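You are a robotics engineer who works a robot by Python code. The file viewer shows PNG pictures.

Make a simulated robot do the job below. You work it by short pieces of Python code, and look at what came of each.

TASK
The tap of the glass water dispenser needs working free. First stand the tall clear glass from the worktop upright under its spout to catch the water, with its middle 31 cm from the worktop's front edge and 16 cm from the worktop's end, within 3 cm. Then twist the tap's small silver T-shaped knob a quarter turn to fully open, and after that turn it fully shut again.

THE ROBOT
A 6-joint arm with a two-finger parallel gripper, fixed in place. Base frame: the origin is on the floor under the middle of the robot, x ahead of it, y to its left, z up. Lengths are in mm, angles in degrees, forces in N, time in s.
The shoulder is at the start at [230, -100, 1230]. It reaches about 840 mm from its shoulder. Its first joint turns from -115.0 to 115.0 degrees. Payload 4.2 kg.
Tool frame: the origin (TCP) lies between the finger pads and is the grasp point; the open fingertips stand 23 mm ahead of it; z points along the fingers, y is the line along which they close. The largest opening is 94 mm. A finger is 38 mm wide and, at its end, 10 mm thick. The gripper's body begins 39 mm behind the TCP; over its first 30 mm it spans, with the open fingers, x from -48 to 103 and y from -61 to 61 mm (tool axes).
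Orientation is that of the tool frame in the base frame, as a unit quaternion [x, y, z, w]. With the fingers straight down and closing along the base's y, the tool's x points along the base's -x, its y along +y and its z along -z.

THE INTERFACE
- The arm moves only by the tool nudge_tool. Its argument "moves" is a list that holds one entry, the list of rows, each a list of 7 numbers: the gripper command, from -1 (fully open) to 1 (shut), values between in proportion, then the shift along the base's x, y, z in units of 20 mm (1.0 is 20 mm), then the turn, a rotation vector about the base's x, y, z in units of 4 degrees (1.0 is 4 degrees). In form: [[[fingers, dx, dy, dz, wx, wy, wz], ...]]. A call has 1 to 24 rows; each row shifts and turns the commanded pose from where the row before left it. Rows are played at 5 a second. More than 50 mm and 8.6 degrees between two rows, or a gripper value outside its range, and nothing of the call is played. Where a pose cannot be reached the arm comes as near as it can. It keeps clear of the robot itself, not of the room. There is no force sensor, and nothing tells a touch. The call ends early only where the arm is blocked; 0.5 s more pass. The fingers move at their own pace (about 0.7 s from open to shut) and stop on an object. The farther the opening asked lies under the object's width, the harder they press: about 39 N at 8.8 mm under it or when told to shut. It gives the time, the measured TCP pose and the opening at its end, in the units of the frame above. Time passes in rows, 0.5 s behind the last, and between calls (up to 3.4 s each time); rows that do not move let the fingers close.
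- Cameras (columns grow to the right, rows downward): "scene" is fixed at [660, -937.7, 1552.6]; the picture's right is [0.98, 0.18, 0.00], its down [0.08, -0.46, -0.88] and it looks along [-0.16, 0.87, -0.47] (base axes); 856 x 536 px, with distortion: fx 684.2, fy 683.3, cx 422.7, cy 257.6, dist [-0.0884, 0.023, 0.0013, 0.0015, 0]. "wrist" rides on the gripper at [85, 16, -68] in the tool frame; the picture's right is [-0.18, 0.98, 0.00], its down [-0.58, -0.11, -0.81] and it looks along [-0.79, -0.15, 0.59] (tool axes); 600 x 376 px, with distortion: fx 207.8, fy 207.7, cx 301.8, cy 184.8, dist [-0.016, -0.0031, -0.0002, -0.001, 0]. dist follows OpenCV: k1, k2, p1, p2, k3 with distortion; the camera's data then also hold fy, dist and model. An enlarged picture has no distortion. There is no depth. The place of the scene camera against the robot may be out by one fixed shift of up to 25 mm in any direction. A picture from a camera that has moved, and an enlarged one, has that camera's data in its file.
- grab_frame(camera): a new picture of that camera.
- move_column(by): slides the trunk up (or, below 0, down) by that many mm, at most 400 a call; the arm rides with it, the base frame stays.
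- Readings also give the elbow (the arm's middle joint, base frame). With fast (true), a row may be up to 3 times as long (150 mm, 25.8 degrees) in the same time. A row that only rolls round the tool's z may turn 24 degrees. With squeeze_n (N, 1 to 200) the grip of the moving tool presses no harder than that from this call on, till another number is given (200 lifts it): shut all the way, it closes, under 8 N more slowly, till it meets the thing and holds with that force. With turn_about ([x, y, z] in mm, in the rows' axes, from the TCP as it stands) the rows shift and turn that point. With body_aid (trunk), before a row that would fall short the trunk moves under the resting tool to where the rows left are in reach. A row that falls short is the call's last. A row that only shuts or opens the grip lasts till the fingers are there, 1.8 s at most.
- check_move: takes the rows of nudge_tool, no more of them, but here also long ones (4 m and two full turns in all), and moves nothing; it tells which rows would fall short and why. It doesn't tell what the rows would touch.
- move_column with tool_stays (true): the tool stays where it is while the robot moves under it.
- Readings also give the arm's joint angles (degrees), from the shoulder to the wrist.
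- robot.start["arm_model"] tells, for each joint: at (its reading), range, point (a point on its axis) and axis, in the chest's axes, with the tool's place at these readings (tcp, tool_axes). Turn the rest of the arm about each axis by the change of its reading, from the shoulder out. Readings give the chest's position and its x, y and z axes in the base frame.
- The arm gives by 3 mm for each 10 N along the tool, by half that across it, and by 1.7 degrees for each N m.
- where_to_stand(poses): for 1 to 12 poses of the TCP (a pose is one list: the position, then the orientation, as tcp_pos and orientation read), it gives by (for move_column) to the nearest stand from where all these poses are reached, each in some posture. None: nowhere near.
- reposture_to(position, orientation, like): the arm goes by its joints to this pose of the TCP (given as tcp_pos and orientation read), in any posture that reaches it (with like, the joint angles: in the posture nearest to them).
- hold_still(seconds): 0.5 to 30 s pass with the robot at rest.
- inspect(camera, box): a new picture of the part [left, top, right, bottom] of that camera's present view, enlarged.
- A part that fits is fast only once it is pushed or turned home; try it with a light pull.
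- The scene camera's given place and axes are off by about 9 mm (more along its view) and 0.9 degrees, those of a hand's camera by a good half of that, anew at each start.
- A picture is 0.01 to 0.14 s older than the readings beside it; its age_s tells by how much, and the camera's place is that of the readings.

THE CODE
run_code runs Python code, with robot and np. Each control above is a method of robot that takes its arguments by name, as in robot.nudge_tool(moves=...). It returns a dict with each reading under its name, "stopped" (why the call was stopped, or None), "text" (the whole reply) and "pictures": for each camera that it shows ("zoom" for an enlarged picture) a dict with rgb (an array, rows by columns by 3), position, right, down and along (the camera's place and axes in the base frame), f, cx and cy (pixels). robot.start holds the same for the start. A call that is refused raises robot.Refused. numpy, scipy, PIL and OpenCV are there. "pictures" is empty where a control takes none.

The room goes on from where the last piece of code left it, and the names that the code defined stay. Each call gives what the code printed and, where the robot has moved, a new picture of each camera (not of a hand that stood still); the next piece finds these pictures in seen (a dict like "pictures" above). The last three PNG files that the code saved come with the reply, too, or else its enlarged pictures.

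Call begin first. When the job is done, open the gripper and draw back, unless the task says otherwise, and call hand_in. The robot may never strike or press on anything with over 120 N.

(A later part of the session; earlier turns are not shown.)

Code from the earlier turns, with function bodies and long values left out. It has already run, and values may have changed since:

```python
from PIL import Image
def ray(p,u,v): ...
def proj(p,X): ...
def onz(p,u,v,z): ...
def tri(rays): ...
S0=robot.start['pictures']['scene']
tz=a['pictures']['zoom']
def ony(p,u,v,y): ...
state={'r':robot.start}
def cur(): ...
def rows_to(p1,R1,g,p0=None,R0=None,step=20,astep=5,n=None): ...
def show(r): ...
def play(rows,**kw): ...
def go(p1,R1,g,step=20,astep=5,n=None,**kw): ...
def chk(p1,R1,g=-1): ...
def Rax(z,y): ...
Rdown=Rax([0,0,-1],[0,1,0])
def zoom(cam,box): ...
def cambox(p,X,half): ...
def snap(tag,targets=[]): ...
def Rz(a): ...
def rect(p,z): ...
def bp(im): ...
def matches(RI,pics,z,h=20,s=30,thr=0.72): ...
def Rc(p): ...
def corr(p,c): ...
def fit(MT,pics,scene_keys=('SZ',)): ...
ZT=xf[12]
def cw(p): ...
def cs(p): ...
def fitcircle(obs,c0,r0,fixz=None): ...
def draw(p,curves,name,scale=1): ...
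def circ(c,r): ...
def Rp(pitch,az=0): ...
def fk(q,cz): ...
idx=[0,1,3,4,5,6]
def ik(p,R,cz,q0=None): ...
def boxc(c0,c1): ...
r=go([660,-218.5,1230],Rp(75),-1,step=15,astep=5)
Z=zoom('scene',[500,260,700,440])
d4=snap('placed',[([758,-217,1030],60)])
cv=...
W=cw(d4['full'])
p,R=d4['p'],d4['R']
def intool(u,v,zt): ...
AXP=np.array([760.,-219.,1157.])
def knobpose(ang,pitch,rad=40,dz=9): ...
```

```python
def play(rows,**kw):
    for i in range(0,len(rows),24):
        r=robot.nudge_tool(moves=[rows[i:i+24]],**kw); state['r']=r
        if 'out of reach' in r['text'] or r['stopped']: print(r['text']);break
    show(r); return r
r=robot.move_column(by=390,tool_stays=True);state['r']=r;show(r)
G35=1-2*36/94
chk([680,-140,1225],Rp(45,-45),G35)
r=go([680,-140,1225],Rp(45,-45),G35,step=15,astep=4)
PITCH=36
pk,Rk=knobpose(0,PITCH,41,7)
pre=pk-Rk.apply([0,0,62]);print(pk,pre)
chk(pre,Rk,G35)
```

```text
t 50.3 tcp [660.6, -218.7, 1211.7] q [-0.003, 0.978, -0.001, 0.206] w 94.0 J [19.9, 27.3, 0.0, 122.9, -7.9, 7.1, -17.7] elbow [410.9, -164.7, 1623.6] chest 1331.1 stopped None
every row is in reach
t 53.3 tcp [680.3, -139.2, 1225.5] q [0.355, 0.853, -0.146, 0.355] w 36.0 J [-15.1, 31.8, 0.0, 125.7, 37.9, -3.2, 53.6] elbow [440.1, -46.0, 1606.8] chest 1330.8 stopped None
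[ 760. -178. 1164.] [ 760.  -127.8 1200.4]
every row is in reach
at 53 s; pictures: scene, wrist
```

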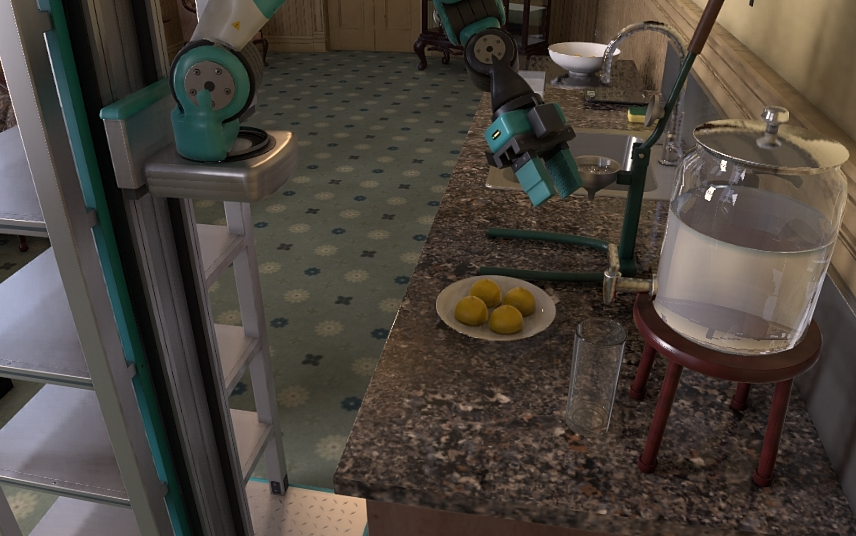

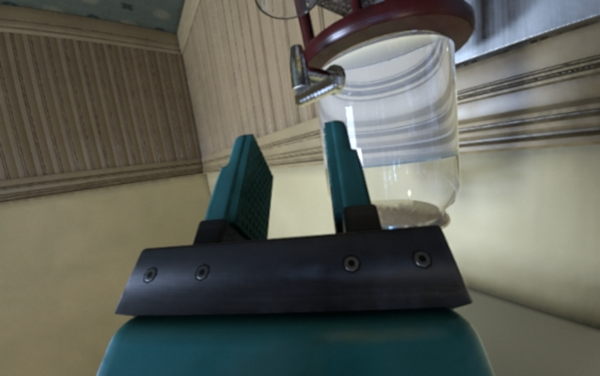

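```python
r=go(pre,Rk,G35,step=10,astep=3.5);robot.hold_still(seconds=0.5)
def lever(ang):
    P=boxc([754.5,-226,1151],[765.5,-169,1163]);return Rz(ang).apply(P-AXP)+AXP
def look(ang=0,tag=''):
    wz=zoom('wrist',[200,60,420,240]);sz=zoom('scene',[520,170,740,330])
    cv=[(lever(ang),(0,255,0)),(circ([760,-219,1147.6],9.9),(255,0,0)),(circ([900,-219,1185],89.5),(255,255,0))]
    draw(cw(wz),cv,'w%s.png'%tag,1.5);draw(cs(sz),cv,'s%s.png'%tag)
    return wz,sz
wz,sz=look()
```

```text
t 56.5 tcp [759.5, -128.4, 1200.4] q [0.629, 0.631, -0.322, 0.321] w 36.0 J [-19.9, 63.3, 0.0, 70.9, 74.4, 37.8, 55.9] elbow [537.9, 12.0, 1454.9] chest 1330.9 stopped None
at 57 s; pictures: scene, wrist, w.png, s.png
```

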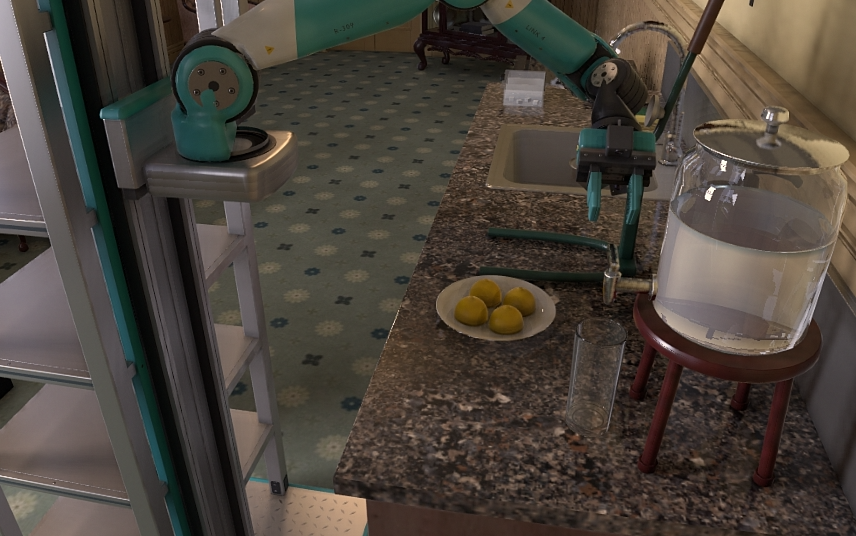

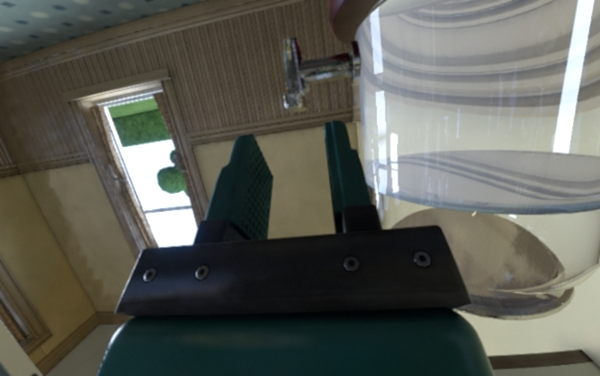

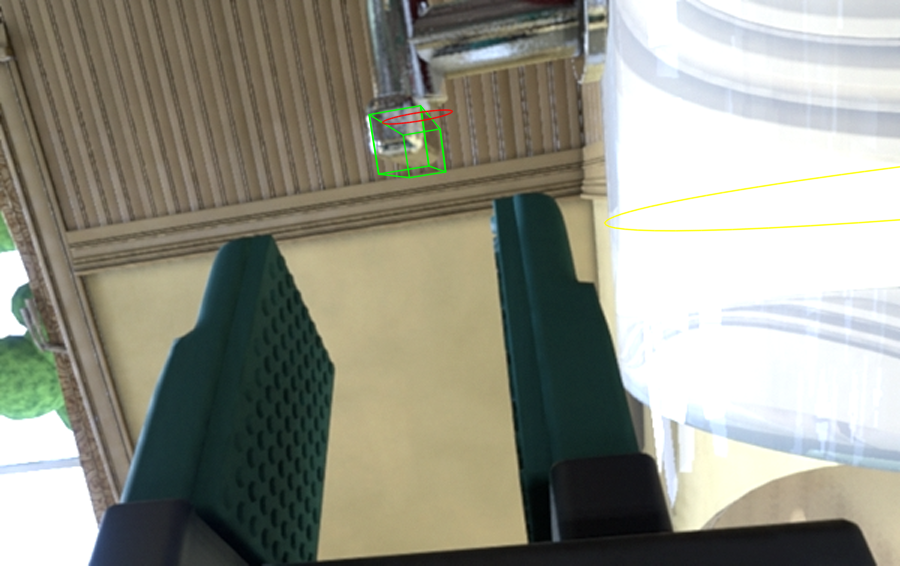

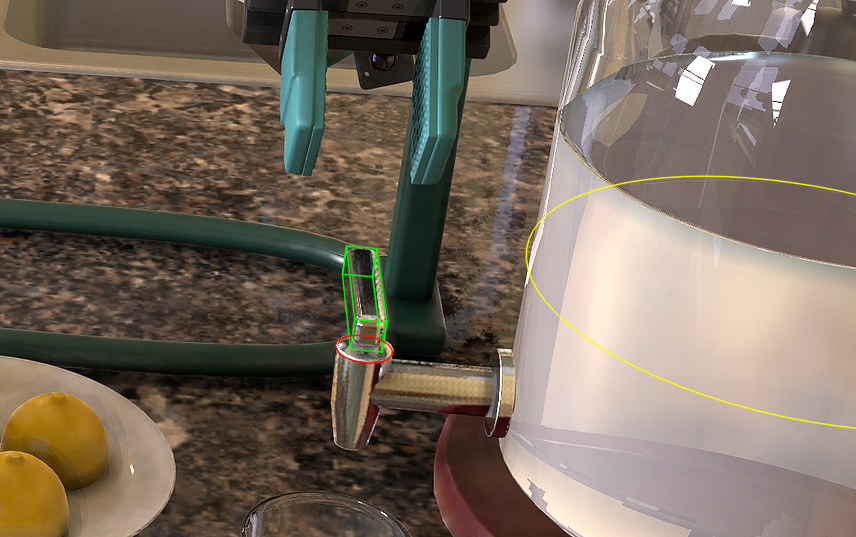

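```python
def fingers():
    p,R=cur();w=state['r']['grip_width']/2;out=[]
    for s in (-1,1):
        P=np.array([[-19,s*w,-25],[-19,s*w,23],[19,s*w,23],[19,s*w,-25]],float);out.append((R.apply(P)+p,(255,0,255)))
    return out
def look(ang=0,tag='',model=True):
    wz=zoom('wrist',[180,80,420,230]);sz=zoom('scene',[540,195,710,310])
    cv=[(lever(ang),(0,255,0)),(circ([760,-219,1147.6],9.9),(255,0,0))]+fingers()
    draw(cw(wz),cv if model else [],'w%s.png'%tag,1.5);draw(cs(sz),cv if model else [],'s%s.png'%tag)
    return wz,sz
r=go(pk-Rk.apply([0,0,24])+[-0.5,0,-1],Rk,G35,step=6,astep=3.5);robot.hold_still(seconds=0.5)
wz2,sz2=look()
```

```text
t 58.8 tcp [759.8, -157.4, 1176.8] q [0.633, 0.628, -0.318, 0.322] w 36.0 J [-16.7, 64.0, 0.0, 74.1, 69.9, 34.5, 60.3] elbow [546.5, -6.2, 1453.3] chest 1330.8 stopped None
at 59 s; pictures: scene, wrist, w.png, s.png
```

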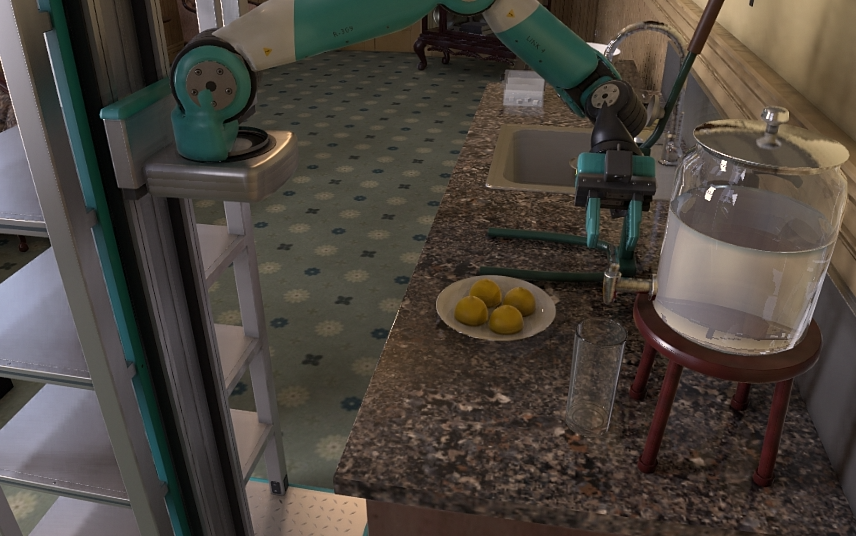

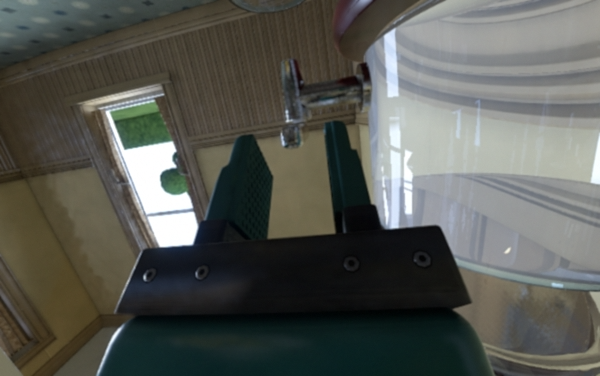

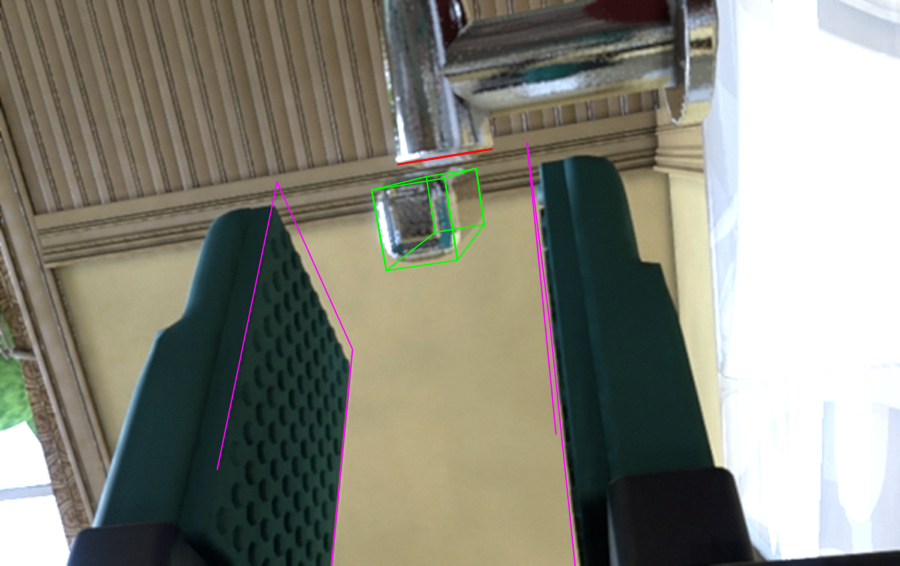

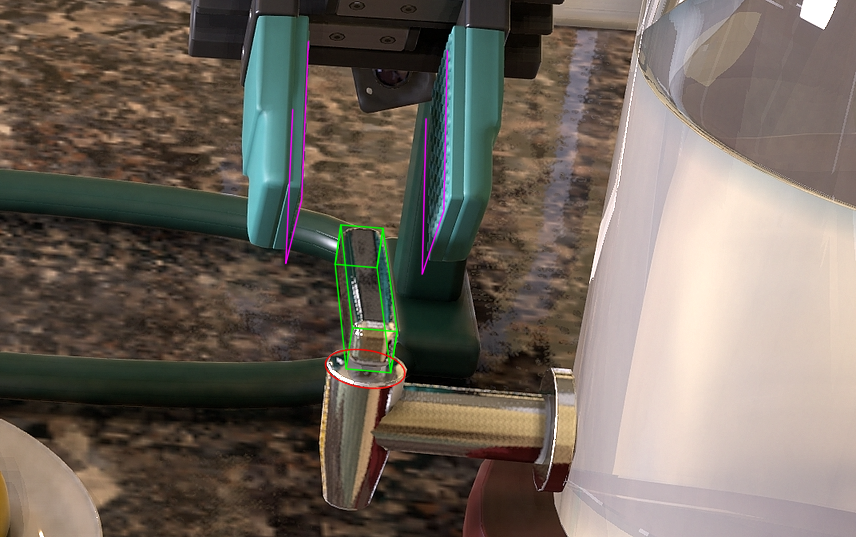

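```python
r=go(pk+[0,0,-1],Rk,G35,step=5,astep=3.5);robot.hold_still(seconds=0.5)
wz3,sz3=look()
def arc(a0,a1,n,g=1):
    return [[float(g),0,0,0,0,0,float((a1-a0)/n/4)] for _ in range(n)]
p,R=cur();ta=[float(v) for v in (np.array([760,-219,p[2]])-p)]
print(ta)
try:
    print(robot.check_move(moves=[arc(0,93,12,G35)+arc(93,-2,12,G35)],turn_about=ta)['text'])
except Exception as e: print('ERR',e)
```

```text
t 60.6 tcp [759.1, -179.9, 1162.4] q [0.628, 0.632, -0.321, 0.321] w 36.0 J [-14.4, 64.8, 0.0, 75.6, 67.5, 31.9, 61.4] elbow [553.0, -18.8, 1444.1] chest 1330.8 stopped None
[0.8999999999999773, -39.099999999999994, 0.0]
every row is in reach
at 61 s; pictures: scene, wrist, w.png, s.png
```

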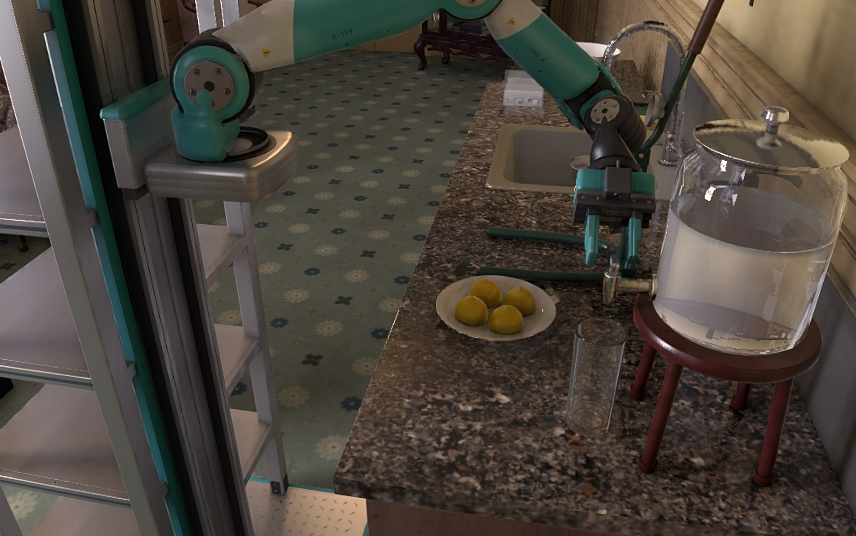

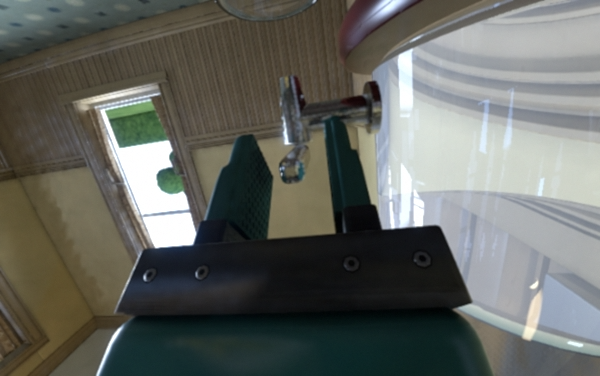

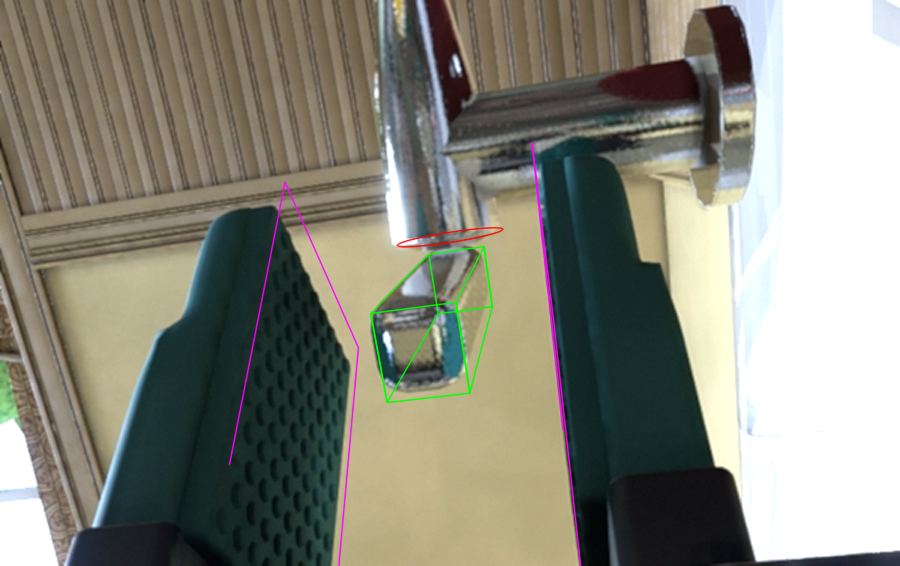

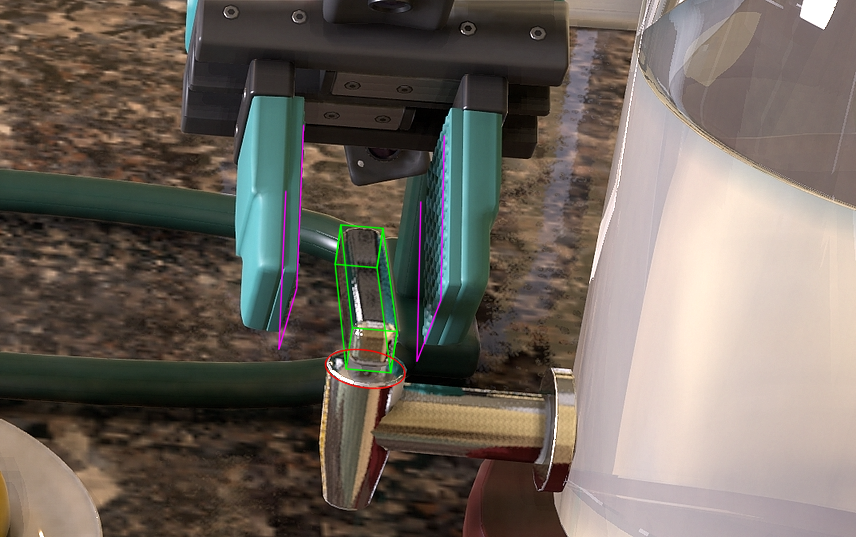

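```python
REF=zoom('scene',[560,90,856,500])
r=play([[1,0,0,0,0,0,0]]*2,squeeze_n=18)
wz4,sz4=look(model=False)
p,R=cur();print(R.apply([0,1,0])*100)
```

```text
t 63.2 tcp [760.4, -178.9, 1161.6] q [0.628, 0.632, -0.321, 0.321] w 12.0 J [-14.5, 64.8, 0.0, 75.5, 67.5, 31.9, 61.4] elbow [551.9, -15.5, 1444.0] chest 1330.8 stopped None
[100.    0.5  -0.3]
at 63 s; pictures: scene, wrist, w.png, s.png
```

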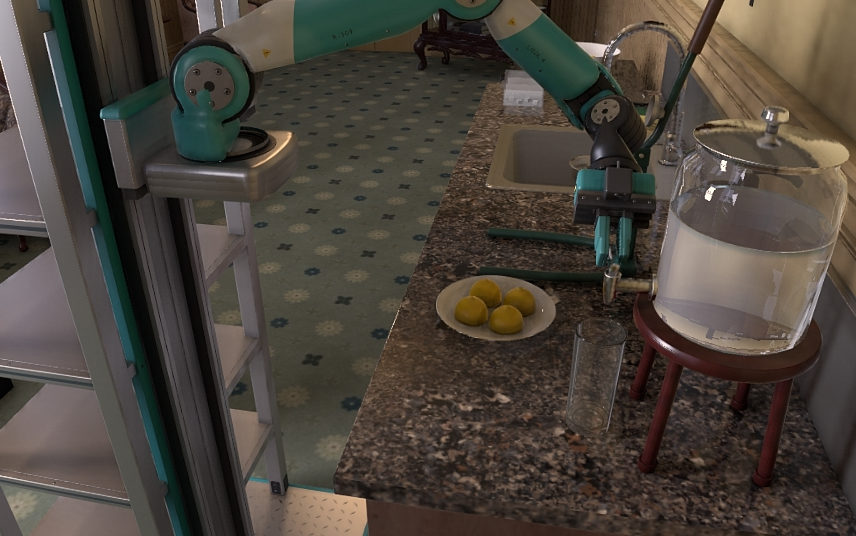

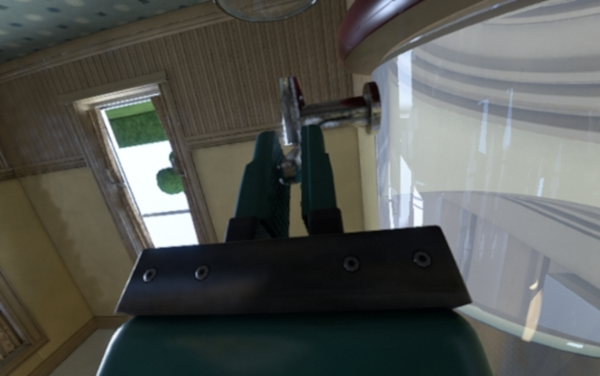

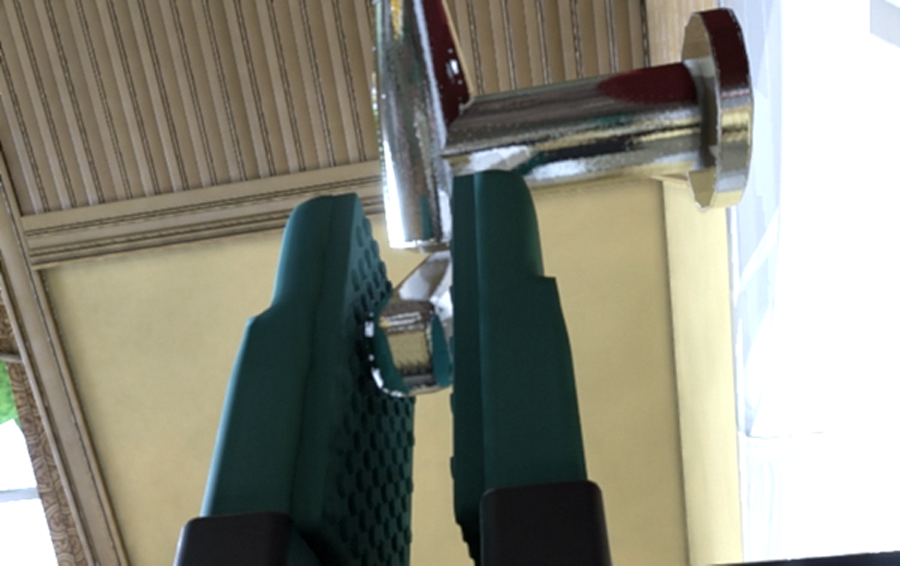

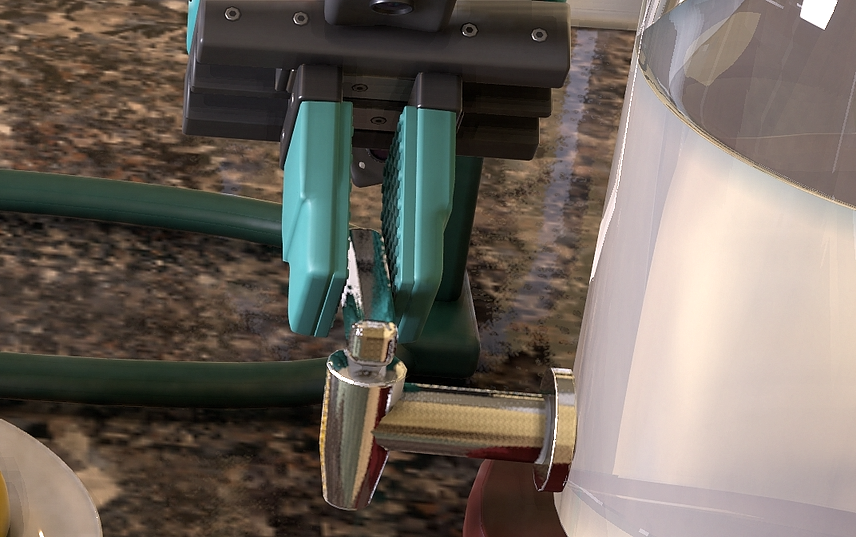

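```python
def yaw():
    y=cur()[1].apply([0,1,0]);return np.degrees(np.arctan2(y[1],y[0]))
ANG=[0.]
def turn(a1,n,hold=0):
    a0=ANG[0]
    r=play(arc(a0,a1,n)+[[1,0,0,0,0,0,0]]*hold,turn_about=[float(v) for v in Rz(a0).apply([0,-40,0])])
    ANG[0]=a1;p=cur()[0]
    print('   yaw',round(yaw(),1),'axis',p+Rz(yaw()).apply([0,-40,0]));return r
r=turn(6,2)
if r['grip_width']<13 and yaw()>4.5:
    r=turn(24,3)
TR=zoom('scene',[480,200,760,440])
r=turn(0,4)
TR2=zoom('scene',[480,200,760,440])
```

```text
t 64.1 tcp [755.8, -179.6, 1161.1] q [0.597, 0.661, -0.305, 0.336] w 12.0 J [-14.6, 61.6, 0.0, 82.9, 63.0, 26.2, 63.7] elbow [546.0, -17.5, 1462.6] chest 1330.7 stopped None
   yaw 5.8 axis [ 759.8 -219.4 1161.1]
t 65.3 tcp [744.0, -183.2, 1162.4] q [0.485, 0.747, -0.248, 0.38] w 12.0 J [-13.7, 54.1, 0.0, 101.4, 53.3, 6.5, 64.2] elbow [525.2, -28.7, 1505.8] chest 1330.7 stopped None
   yaw 24.0 axis [ 760.2 -219.8 1162.4]
t 67.4 tcp [759.3, -179.7, 1162.2] q [0.63, 0.631, -0.321, 0.32] w 12.0 J [-14.4, 64.8, 0.0, 75.3, 67.6, 32.2, 61.3] elbow [552.9, -15.0, 1446.0] chest 1328.8 stopped None
   yaw 0.0 axis [ 759.3 -219.7 1162.2]
at 67 s; pictures: scene, wrist, 107_zoom.png, 109_zoom.png
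```

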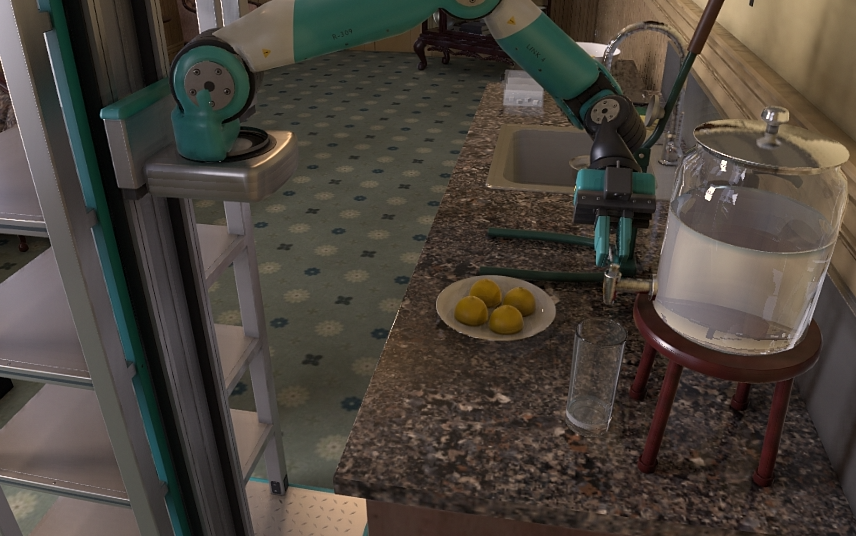

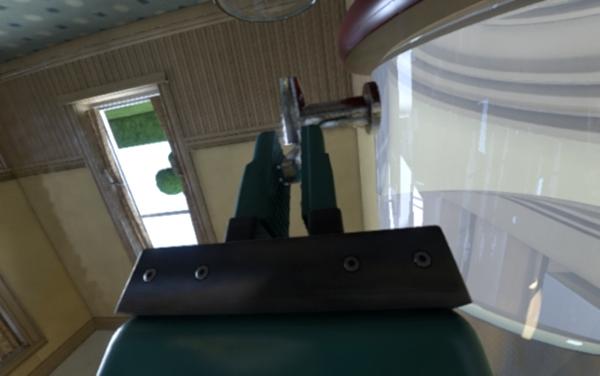

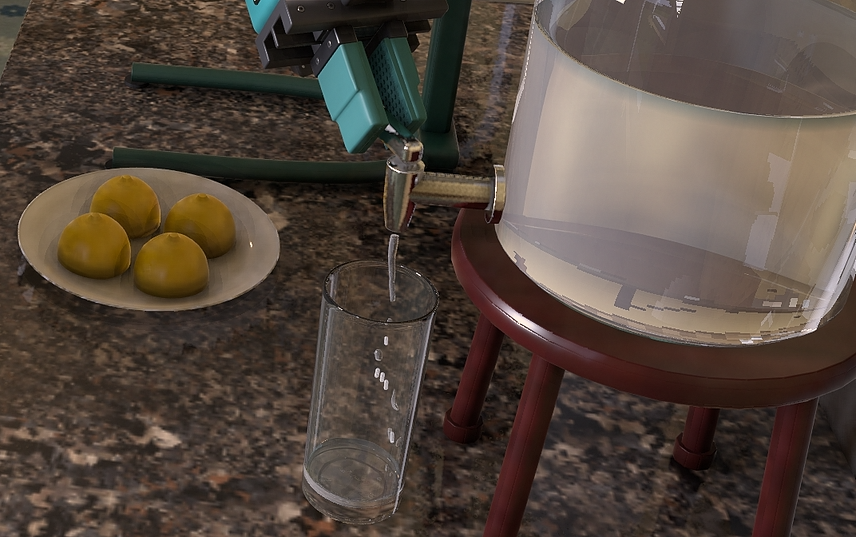

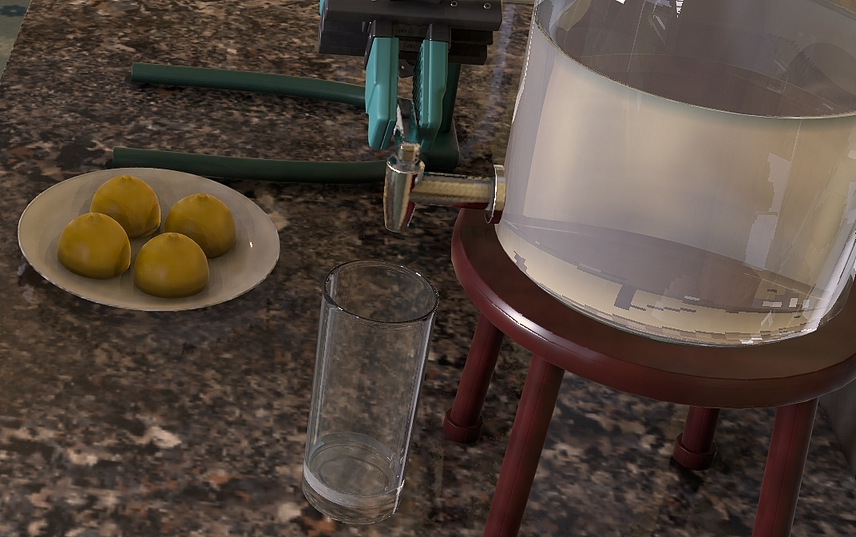

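```python
def turnseq(steps):
    a0=ANG[0]
    r=play([[1,0,0,0,0,0,s/4] for s in steps],turn_about=[float(v) for v in Rz(a0).apply([0,-40,0])])
    y=yaw();ANG[0]=y
    print('   yaw',round(y,1),'axis',cur()[0]+Rz(y).apply([0,-40,0]));return r
try:
    ro=turnseq([5]+[8]*10+[4.5,2])
    OP=zoom('scene',[480,200,760,440])
finally:
    tot=ANG[0]+1.5
    st=np.array([5]+[8]*10+[5,3]);rc=turnseq(list(map(float,-st*tot/st.sum())))
CL=zoom('scene',[480,200,760,440])
Image.fromarray(OP['rgb']).save('open.png');Image.fromarray(ro['pictures']['wrist']['rgb']).save('openw.png');Image.fromarray(CL['rgb']).save('shut.png')
```

```text
t 70.3 tcp [720.6, -220.3, 1162.3] q [-0.005, 0.891, 0.002, 0.453] w 12.1 J [24.5, 43.8, 0.0, 124.5, -25.3, -36.6, -31.3] elbow [476.9, -207.7, 1557.3] chest 1328.7 stopped None
   yaw 90.6 axis [ 760.6 -219.9 1162.3]
t 74.1 tcp [760.6, -179.5, 1163.7] q [0.628, 0.632, -0.323, 0.32] w 12.0 J [-14.4, 65.0, 0.0, 74.7, 68.0, 32.4, 60.4] elbow [552.6, -15.3, 1442.2] chest 1329.5 stopped None
   yaw 0.2 axis [ 760.7 -219.5 1163.7]
Traceback (most recent call last):
  File "code29", line 13, in <module>
    Image.fromarray(OP['rgb']).save('open.png');Image.fromarray(ro['pictures']['wrist']['rgb']).save('openw.png');Image.fromarray(CL['rgb']).save('shut.png')
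                                                                ~~~~~~~~~~~~~~^^^^^^^^^
KeyError: 'wrist'
at 74 s; pictures: scene, wrist, open.png
```

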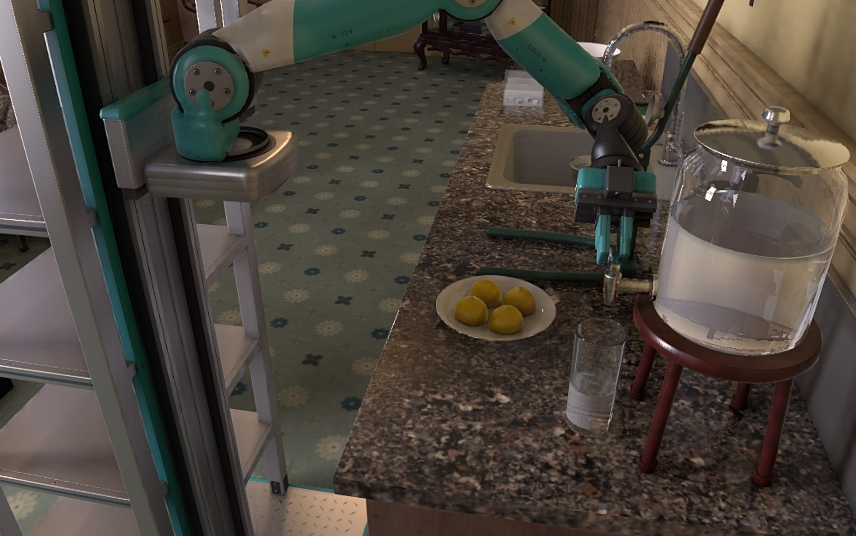

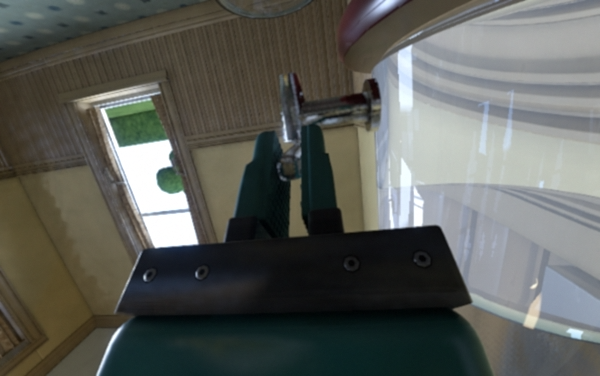

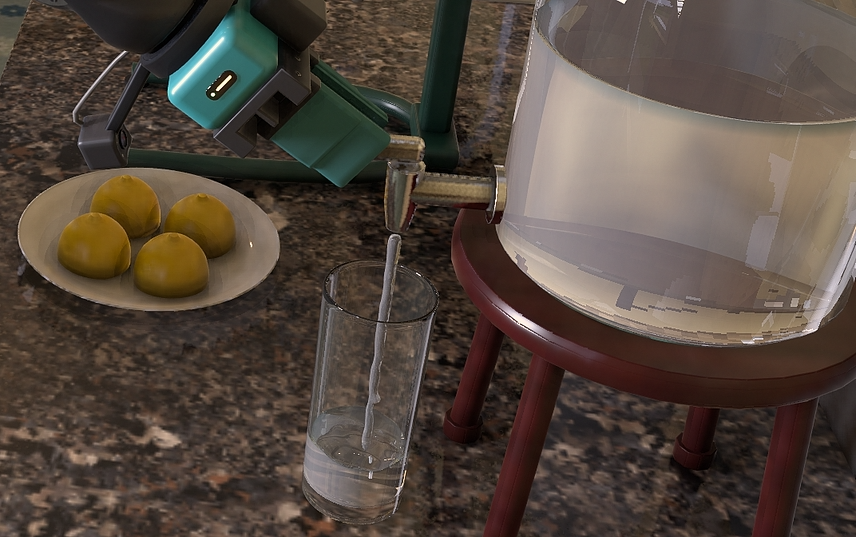

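```python
ANG[0]=0
r=turnseq([-0.6,-0.6])
wz5,sz5=look(model=False)
Image.fromarray(CL['rgb']).save('shut.png')
```

```text
t 74.6 tcp [760.7, -179.5, 1163.7] q [0.631, 0.629, -0.326, 0.317] w 11.9 J [-14.3, 65.4, 0.0, 73.7, 68.6, 33.1, 59.8] elbow [551.4, -18.0, 1443.5] chest 1329.4 stopped None
   yaw -0.5 axis [ 760.4 -219.5 1163.7]
at 75 s; pictures: scene, wrist, w.png, s.png, shut.png
```

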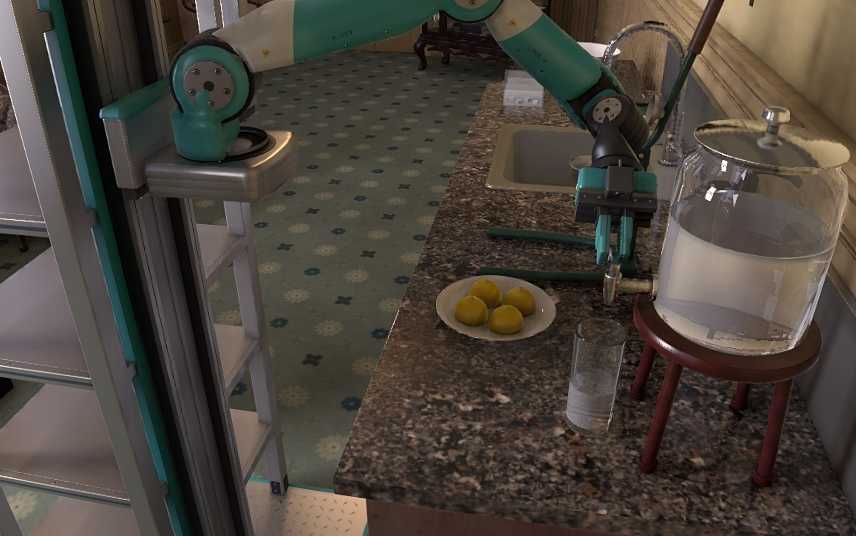

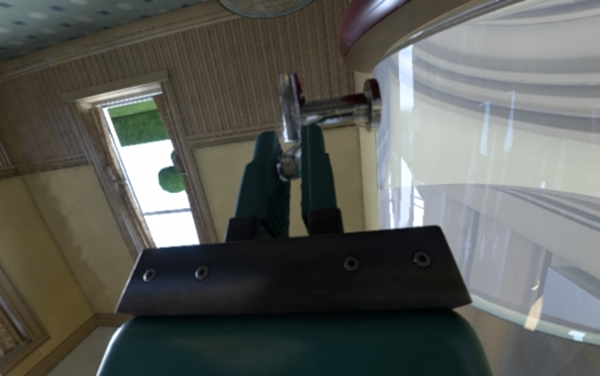

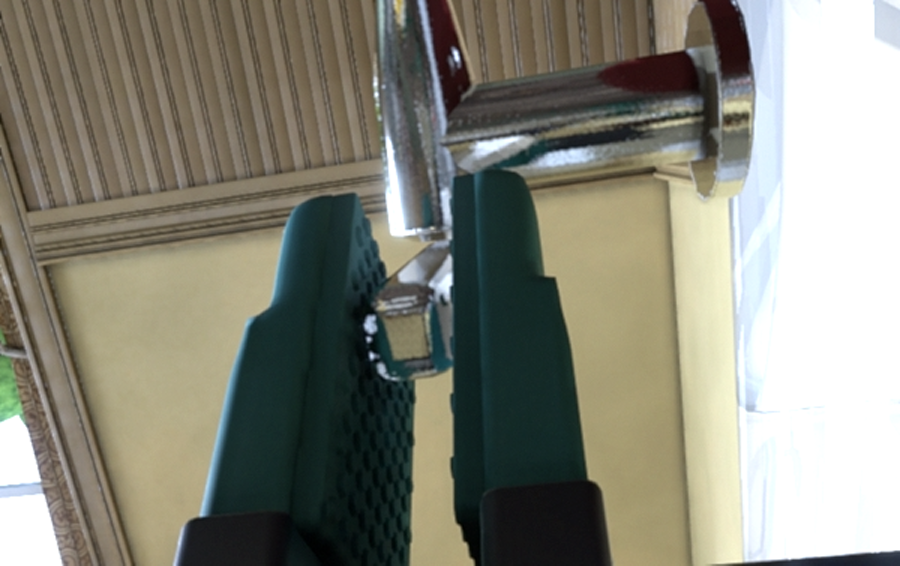

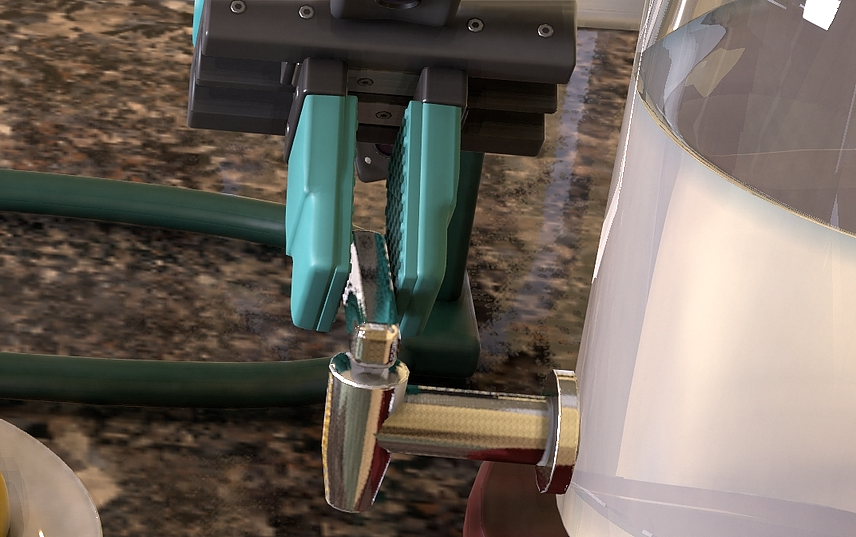

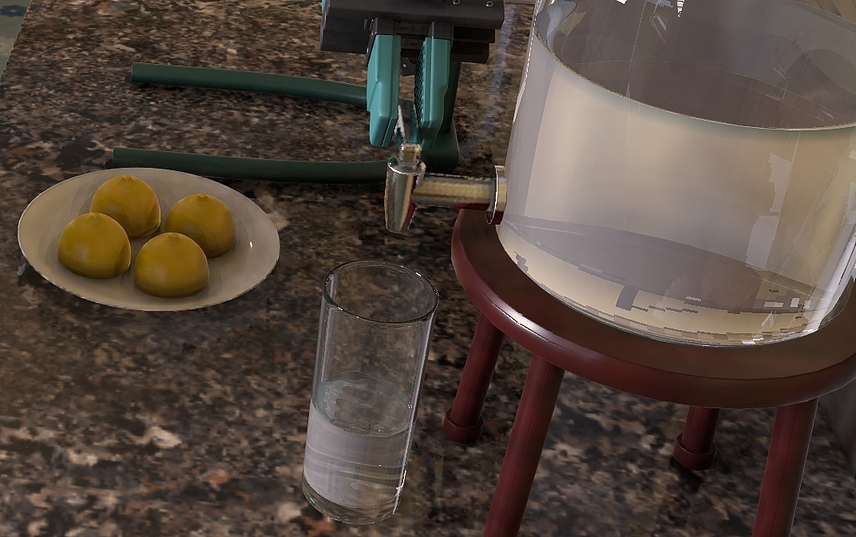

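```python
r=play([[G35,0,0,0,0,0,0]]*2)
p,R=cur()
r=go(p-R.apply([0,0,60]),R,G35,step=7)
E1=zoom('scene',[540,195,710,310])
r=go([670,-140,1250],Rp(55,-45),G35,step=12,astep=4)
r=go([640,-215,1270],Rdown,-1,step=15,astep=5)
E2=zoom('scene',[560,300,640,440])
robot.hold_still(seconds=8)
E3=zoom('scene',[560,300,640,440])
d5=snap('end',[([760,-205,1150],36)])
draw(cs(E1),[(lever(0),(0,255,0))],'s.png');draw(cw(d5['z'][0]),[(lever(0),(0,255,0))],'w.png')
Image.fromarray(np.hstack([E2['rgb'][:,230:630],E3['rgb'][:,230:630]])).save('lv.png')
```

```text
t 75.9 tcp [761.2, -178.9, 1162.1] q [0.638, 0.623, -0.325, 0.315] w 36.1 J [-14.3, 65.9, 0.0, 72.9, 69.0, 33.7, 60.2] elbow [554.6, -21.4, 1442.1] chest 1329.3 stopped None
t 78.1 tcp [762.7, -131.1, 1198.1] q [0.639, 0.622, -0.326, 0.315] w 36.1 J [-19.6, 64.8, 0.0, 67.6, 76.4, 39.2, 54.1] elbow [541.9, 12.5, 1443.8] chest 1329.3 stopped None
t 81.1 tcp [669.0, -140.5, 1249.9] q [0.365, 0.881, -0.117, 0.279] w 36.1 J [-10.7, 24.7, 0.0, 123.9, 28.9, 8.7, 45.4] elbow [405.5, -67.3, 1631.7] chest 1329.3 stopped None
t 84.0 tcp [640.6, -215.0, 1270.0] q [-0.002, 1.0, 0.001, -0.001] w 93.5 J [15.6, 24.2, 0.0, 109.1, -0.1, 46.8, -15.8] elbow [397.8, -146.8, 1633.1] chest 1329.4 stopped None
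at 92 s; pictures: scene, wrist, s.png, w.png, lv.png
```

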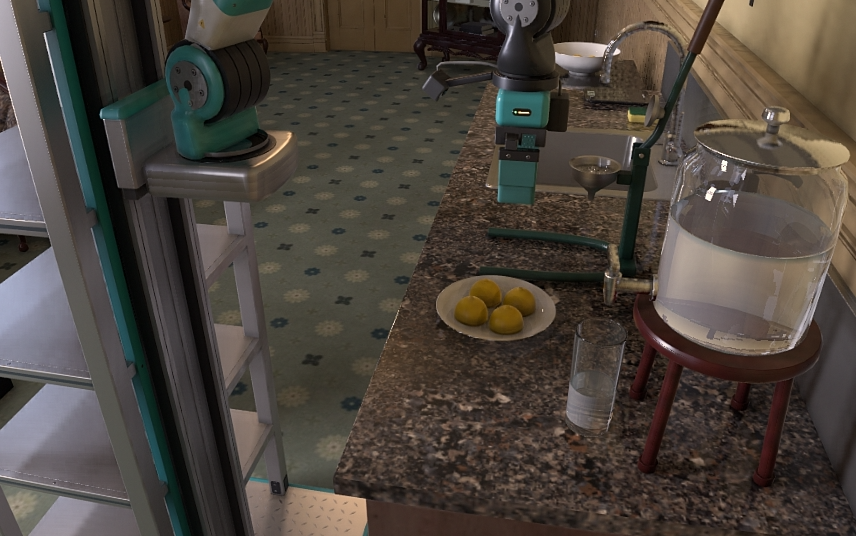

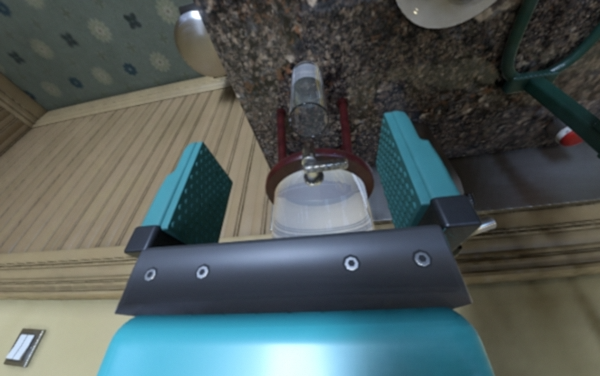

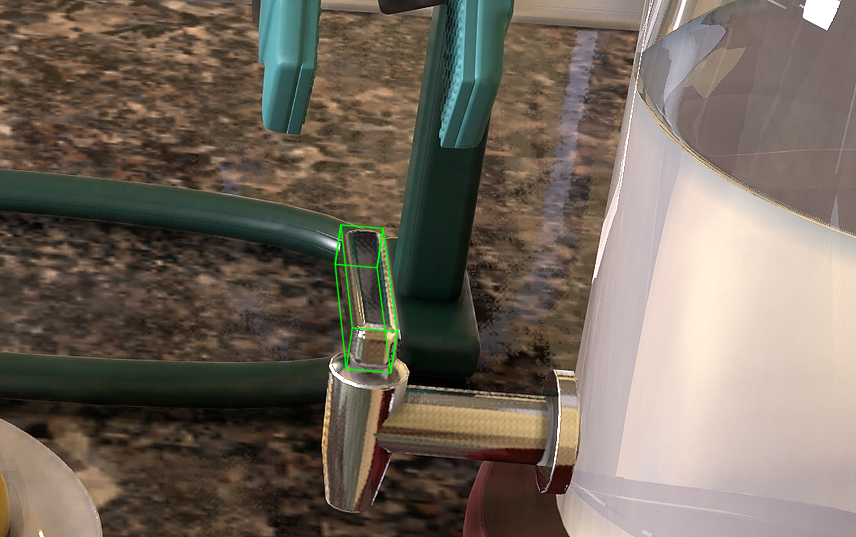

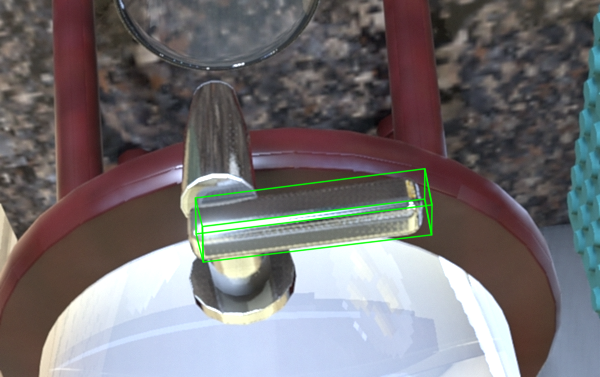

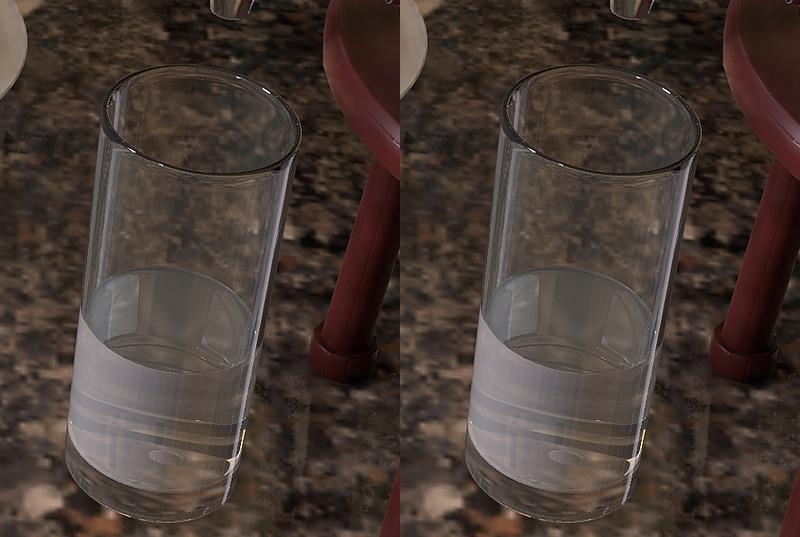

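```python
r=go([520,-300,1370],Rdown,-1,step=20)
rimc,_=fitcircle([(cs(E3),[(331,122),(425,65),(533,130),(450,175)])],[758,-218,1064],31,fixz=1064)
print('glass',rimc,'from front edge',rimc[0]-448,'from end',rimc[1]+374.6)
```

```text
t 94.2 tcp [521.6, -300.5, 1369.3] q [0.003, 1.0, 0.002, 0.0] w 93.5 J [34.7, 5.1, 0.0, 115.7, -0.3, 59.2, -34.1] elbow [282.6, -138.6, 1674.7] chest 1329.3 stopped None
glass [ 757.  -217.3 1064.    32.2] from front edge 308.9830526999393 from end 157.32150773710947
at 94 s; pictures: scene, wrist
```

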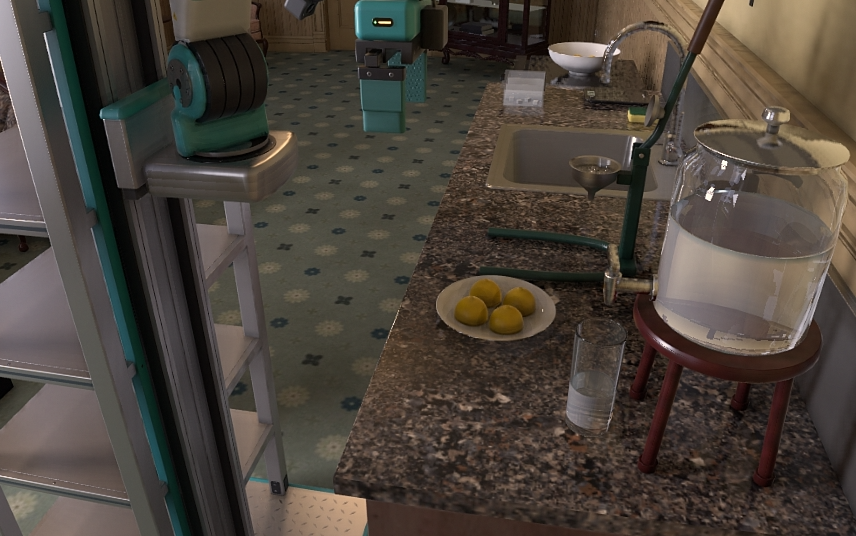

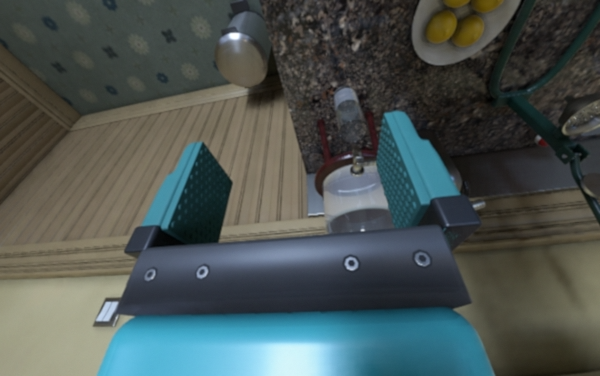

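Request:
hand_in()

```text
Handed in.
```

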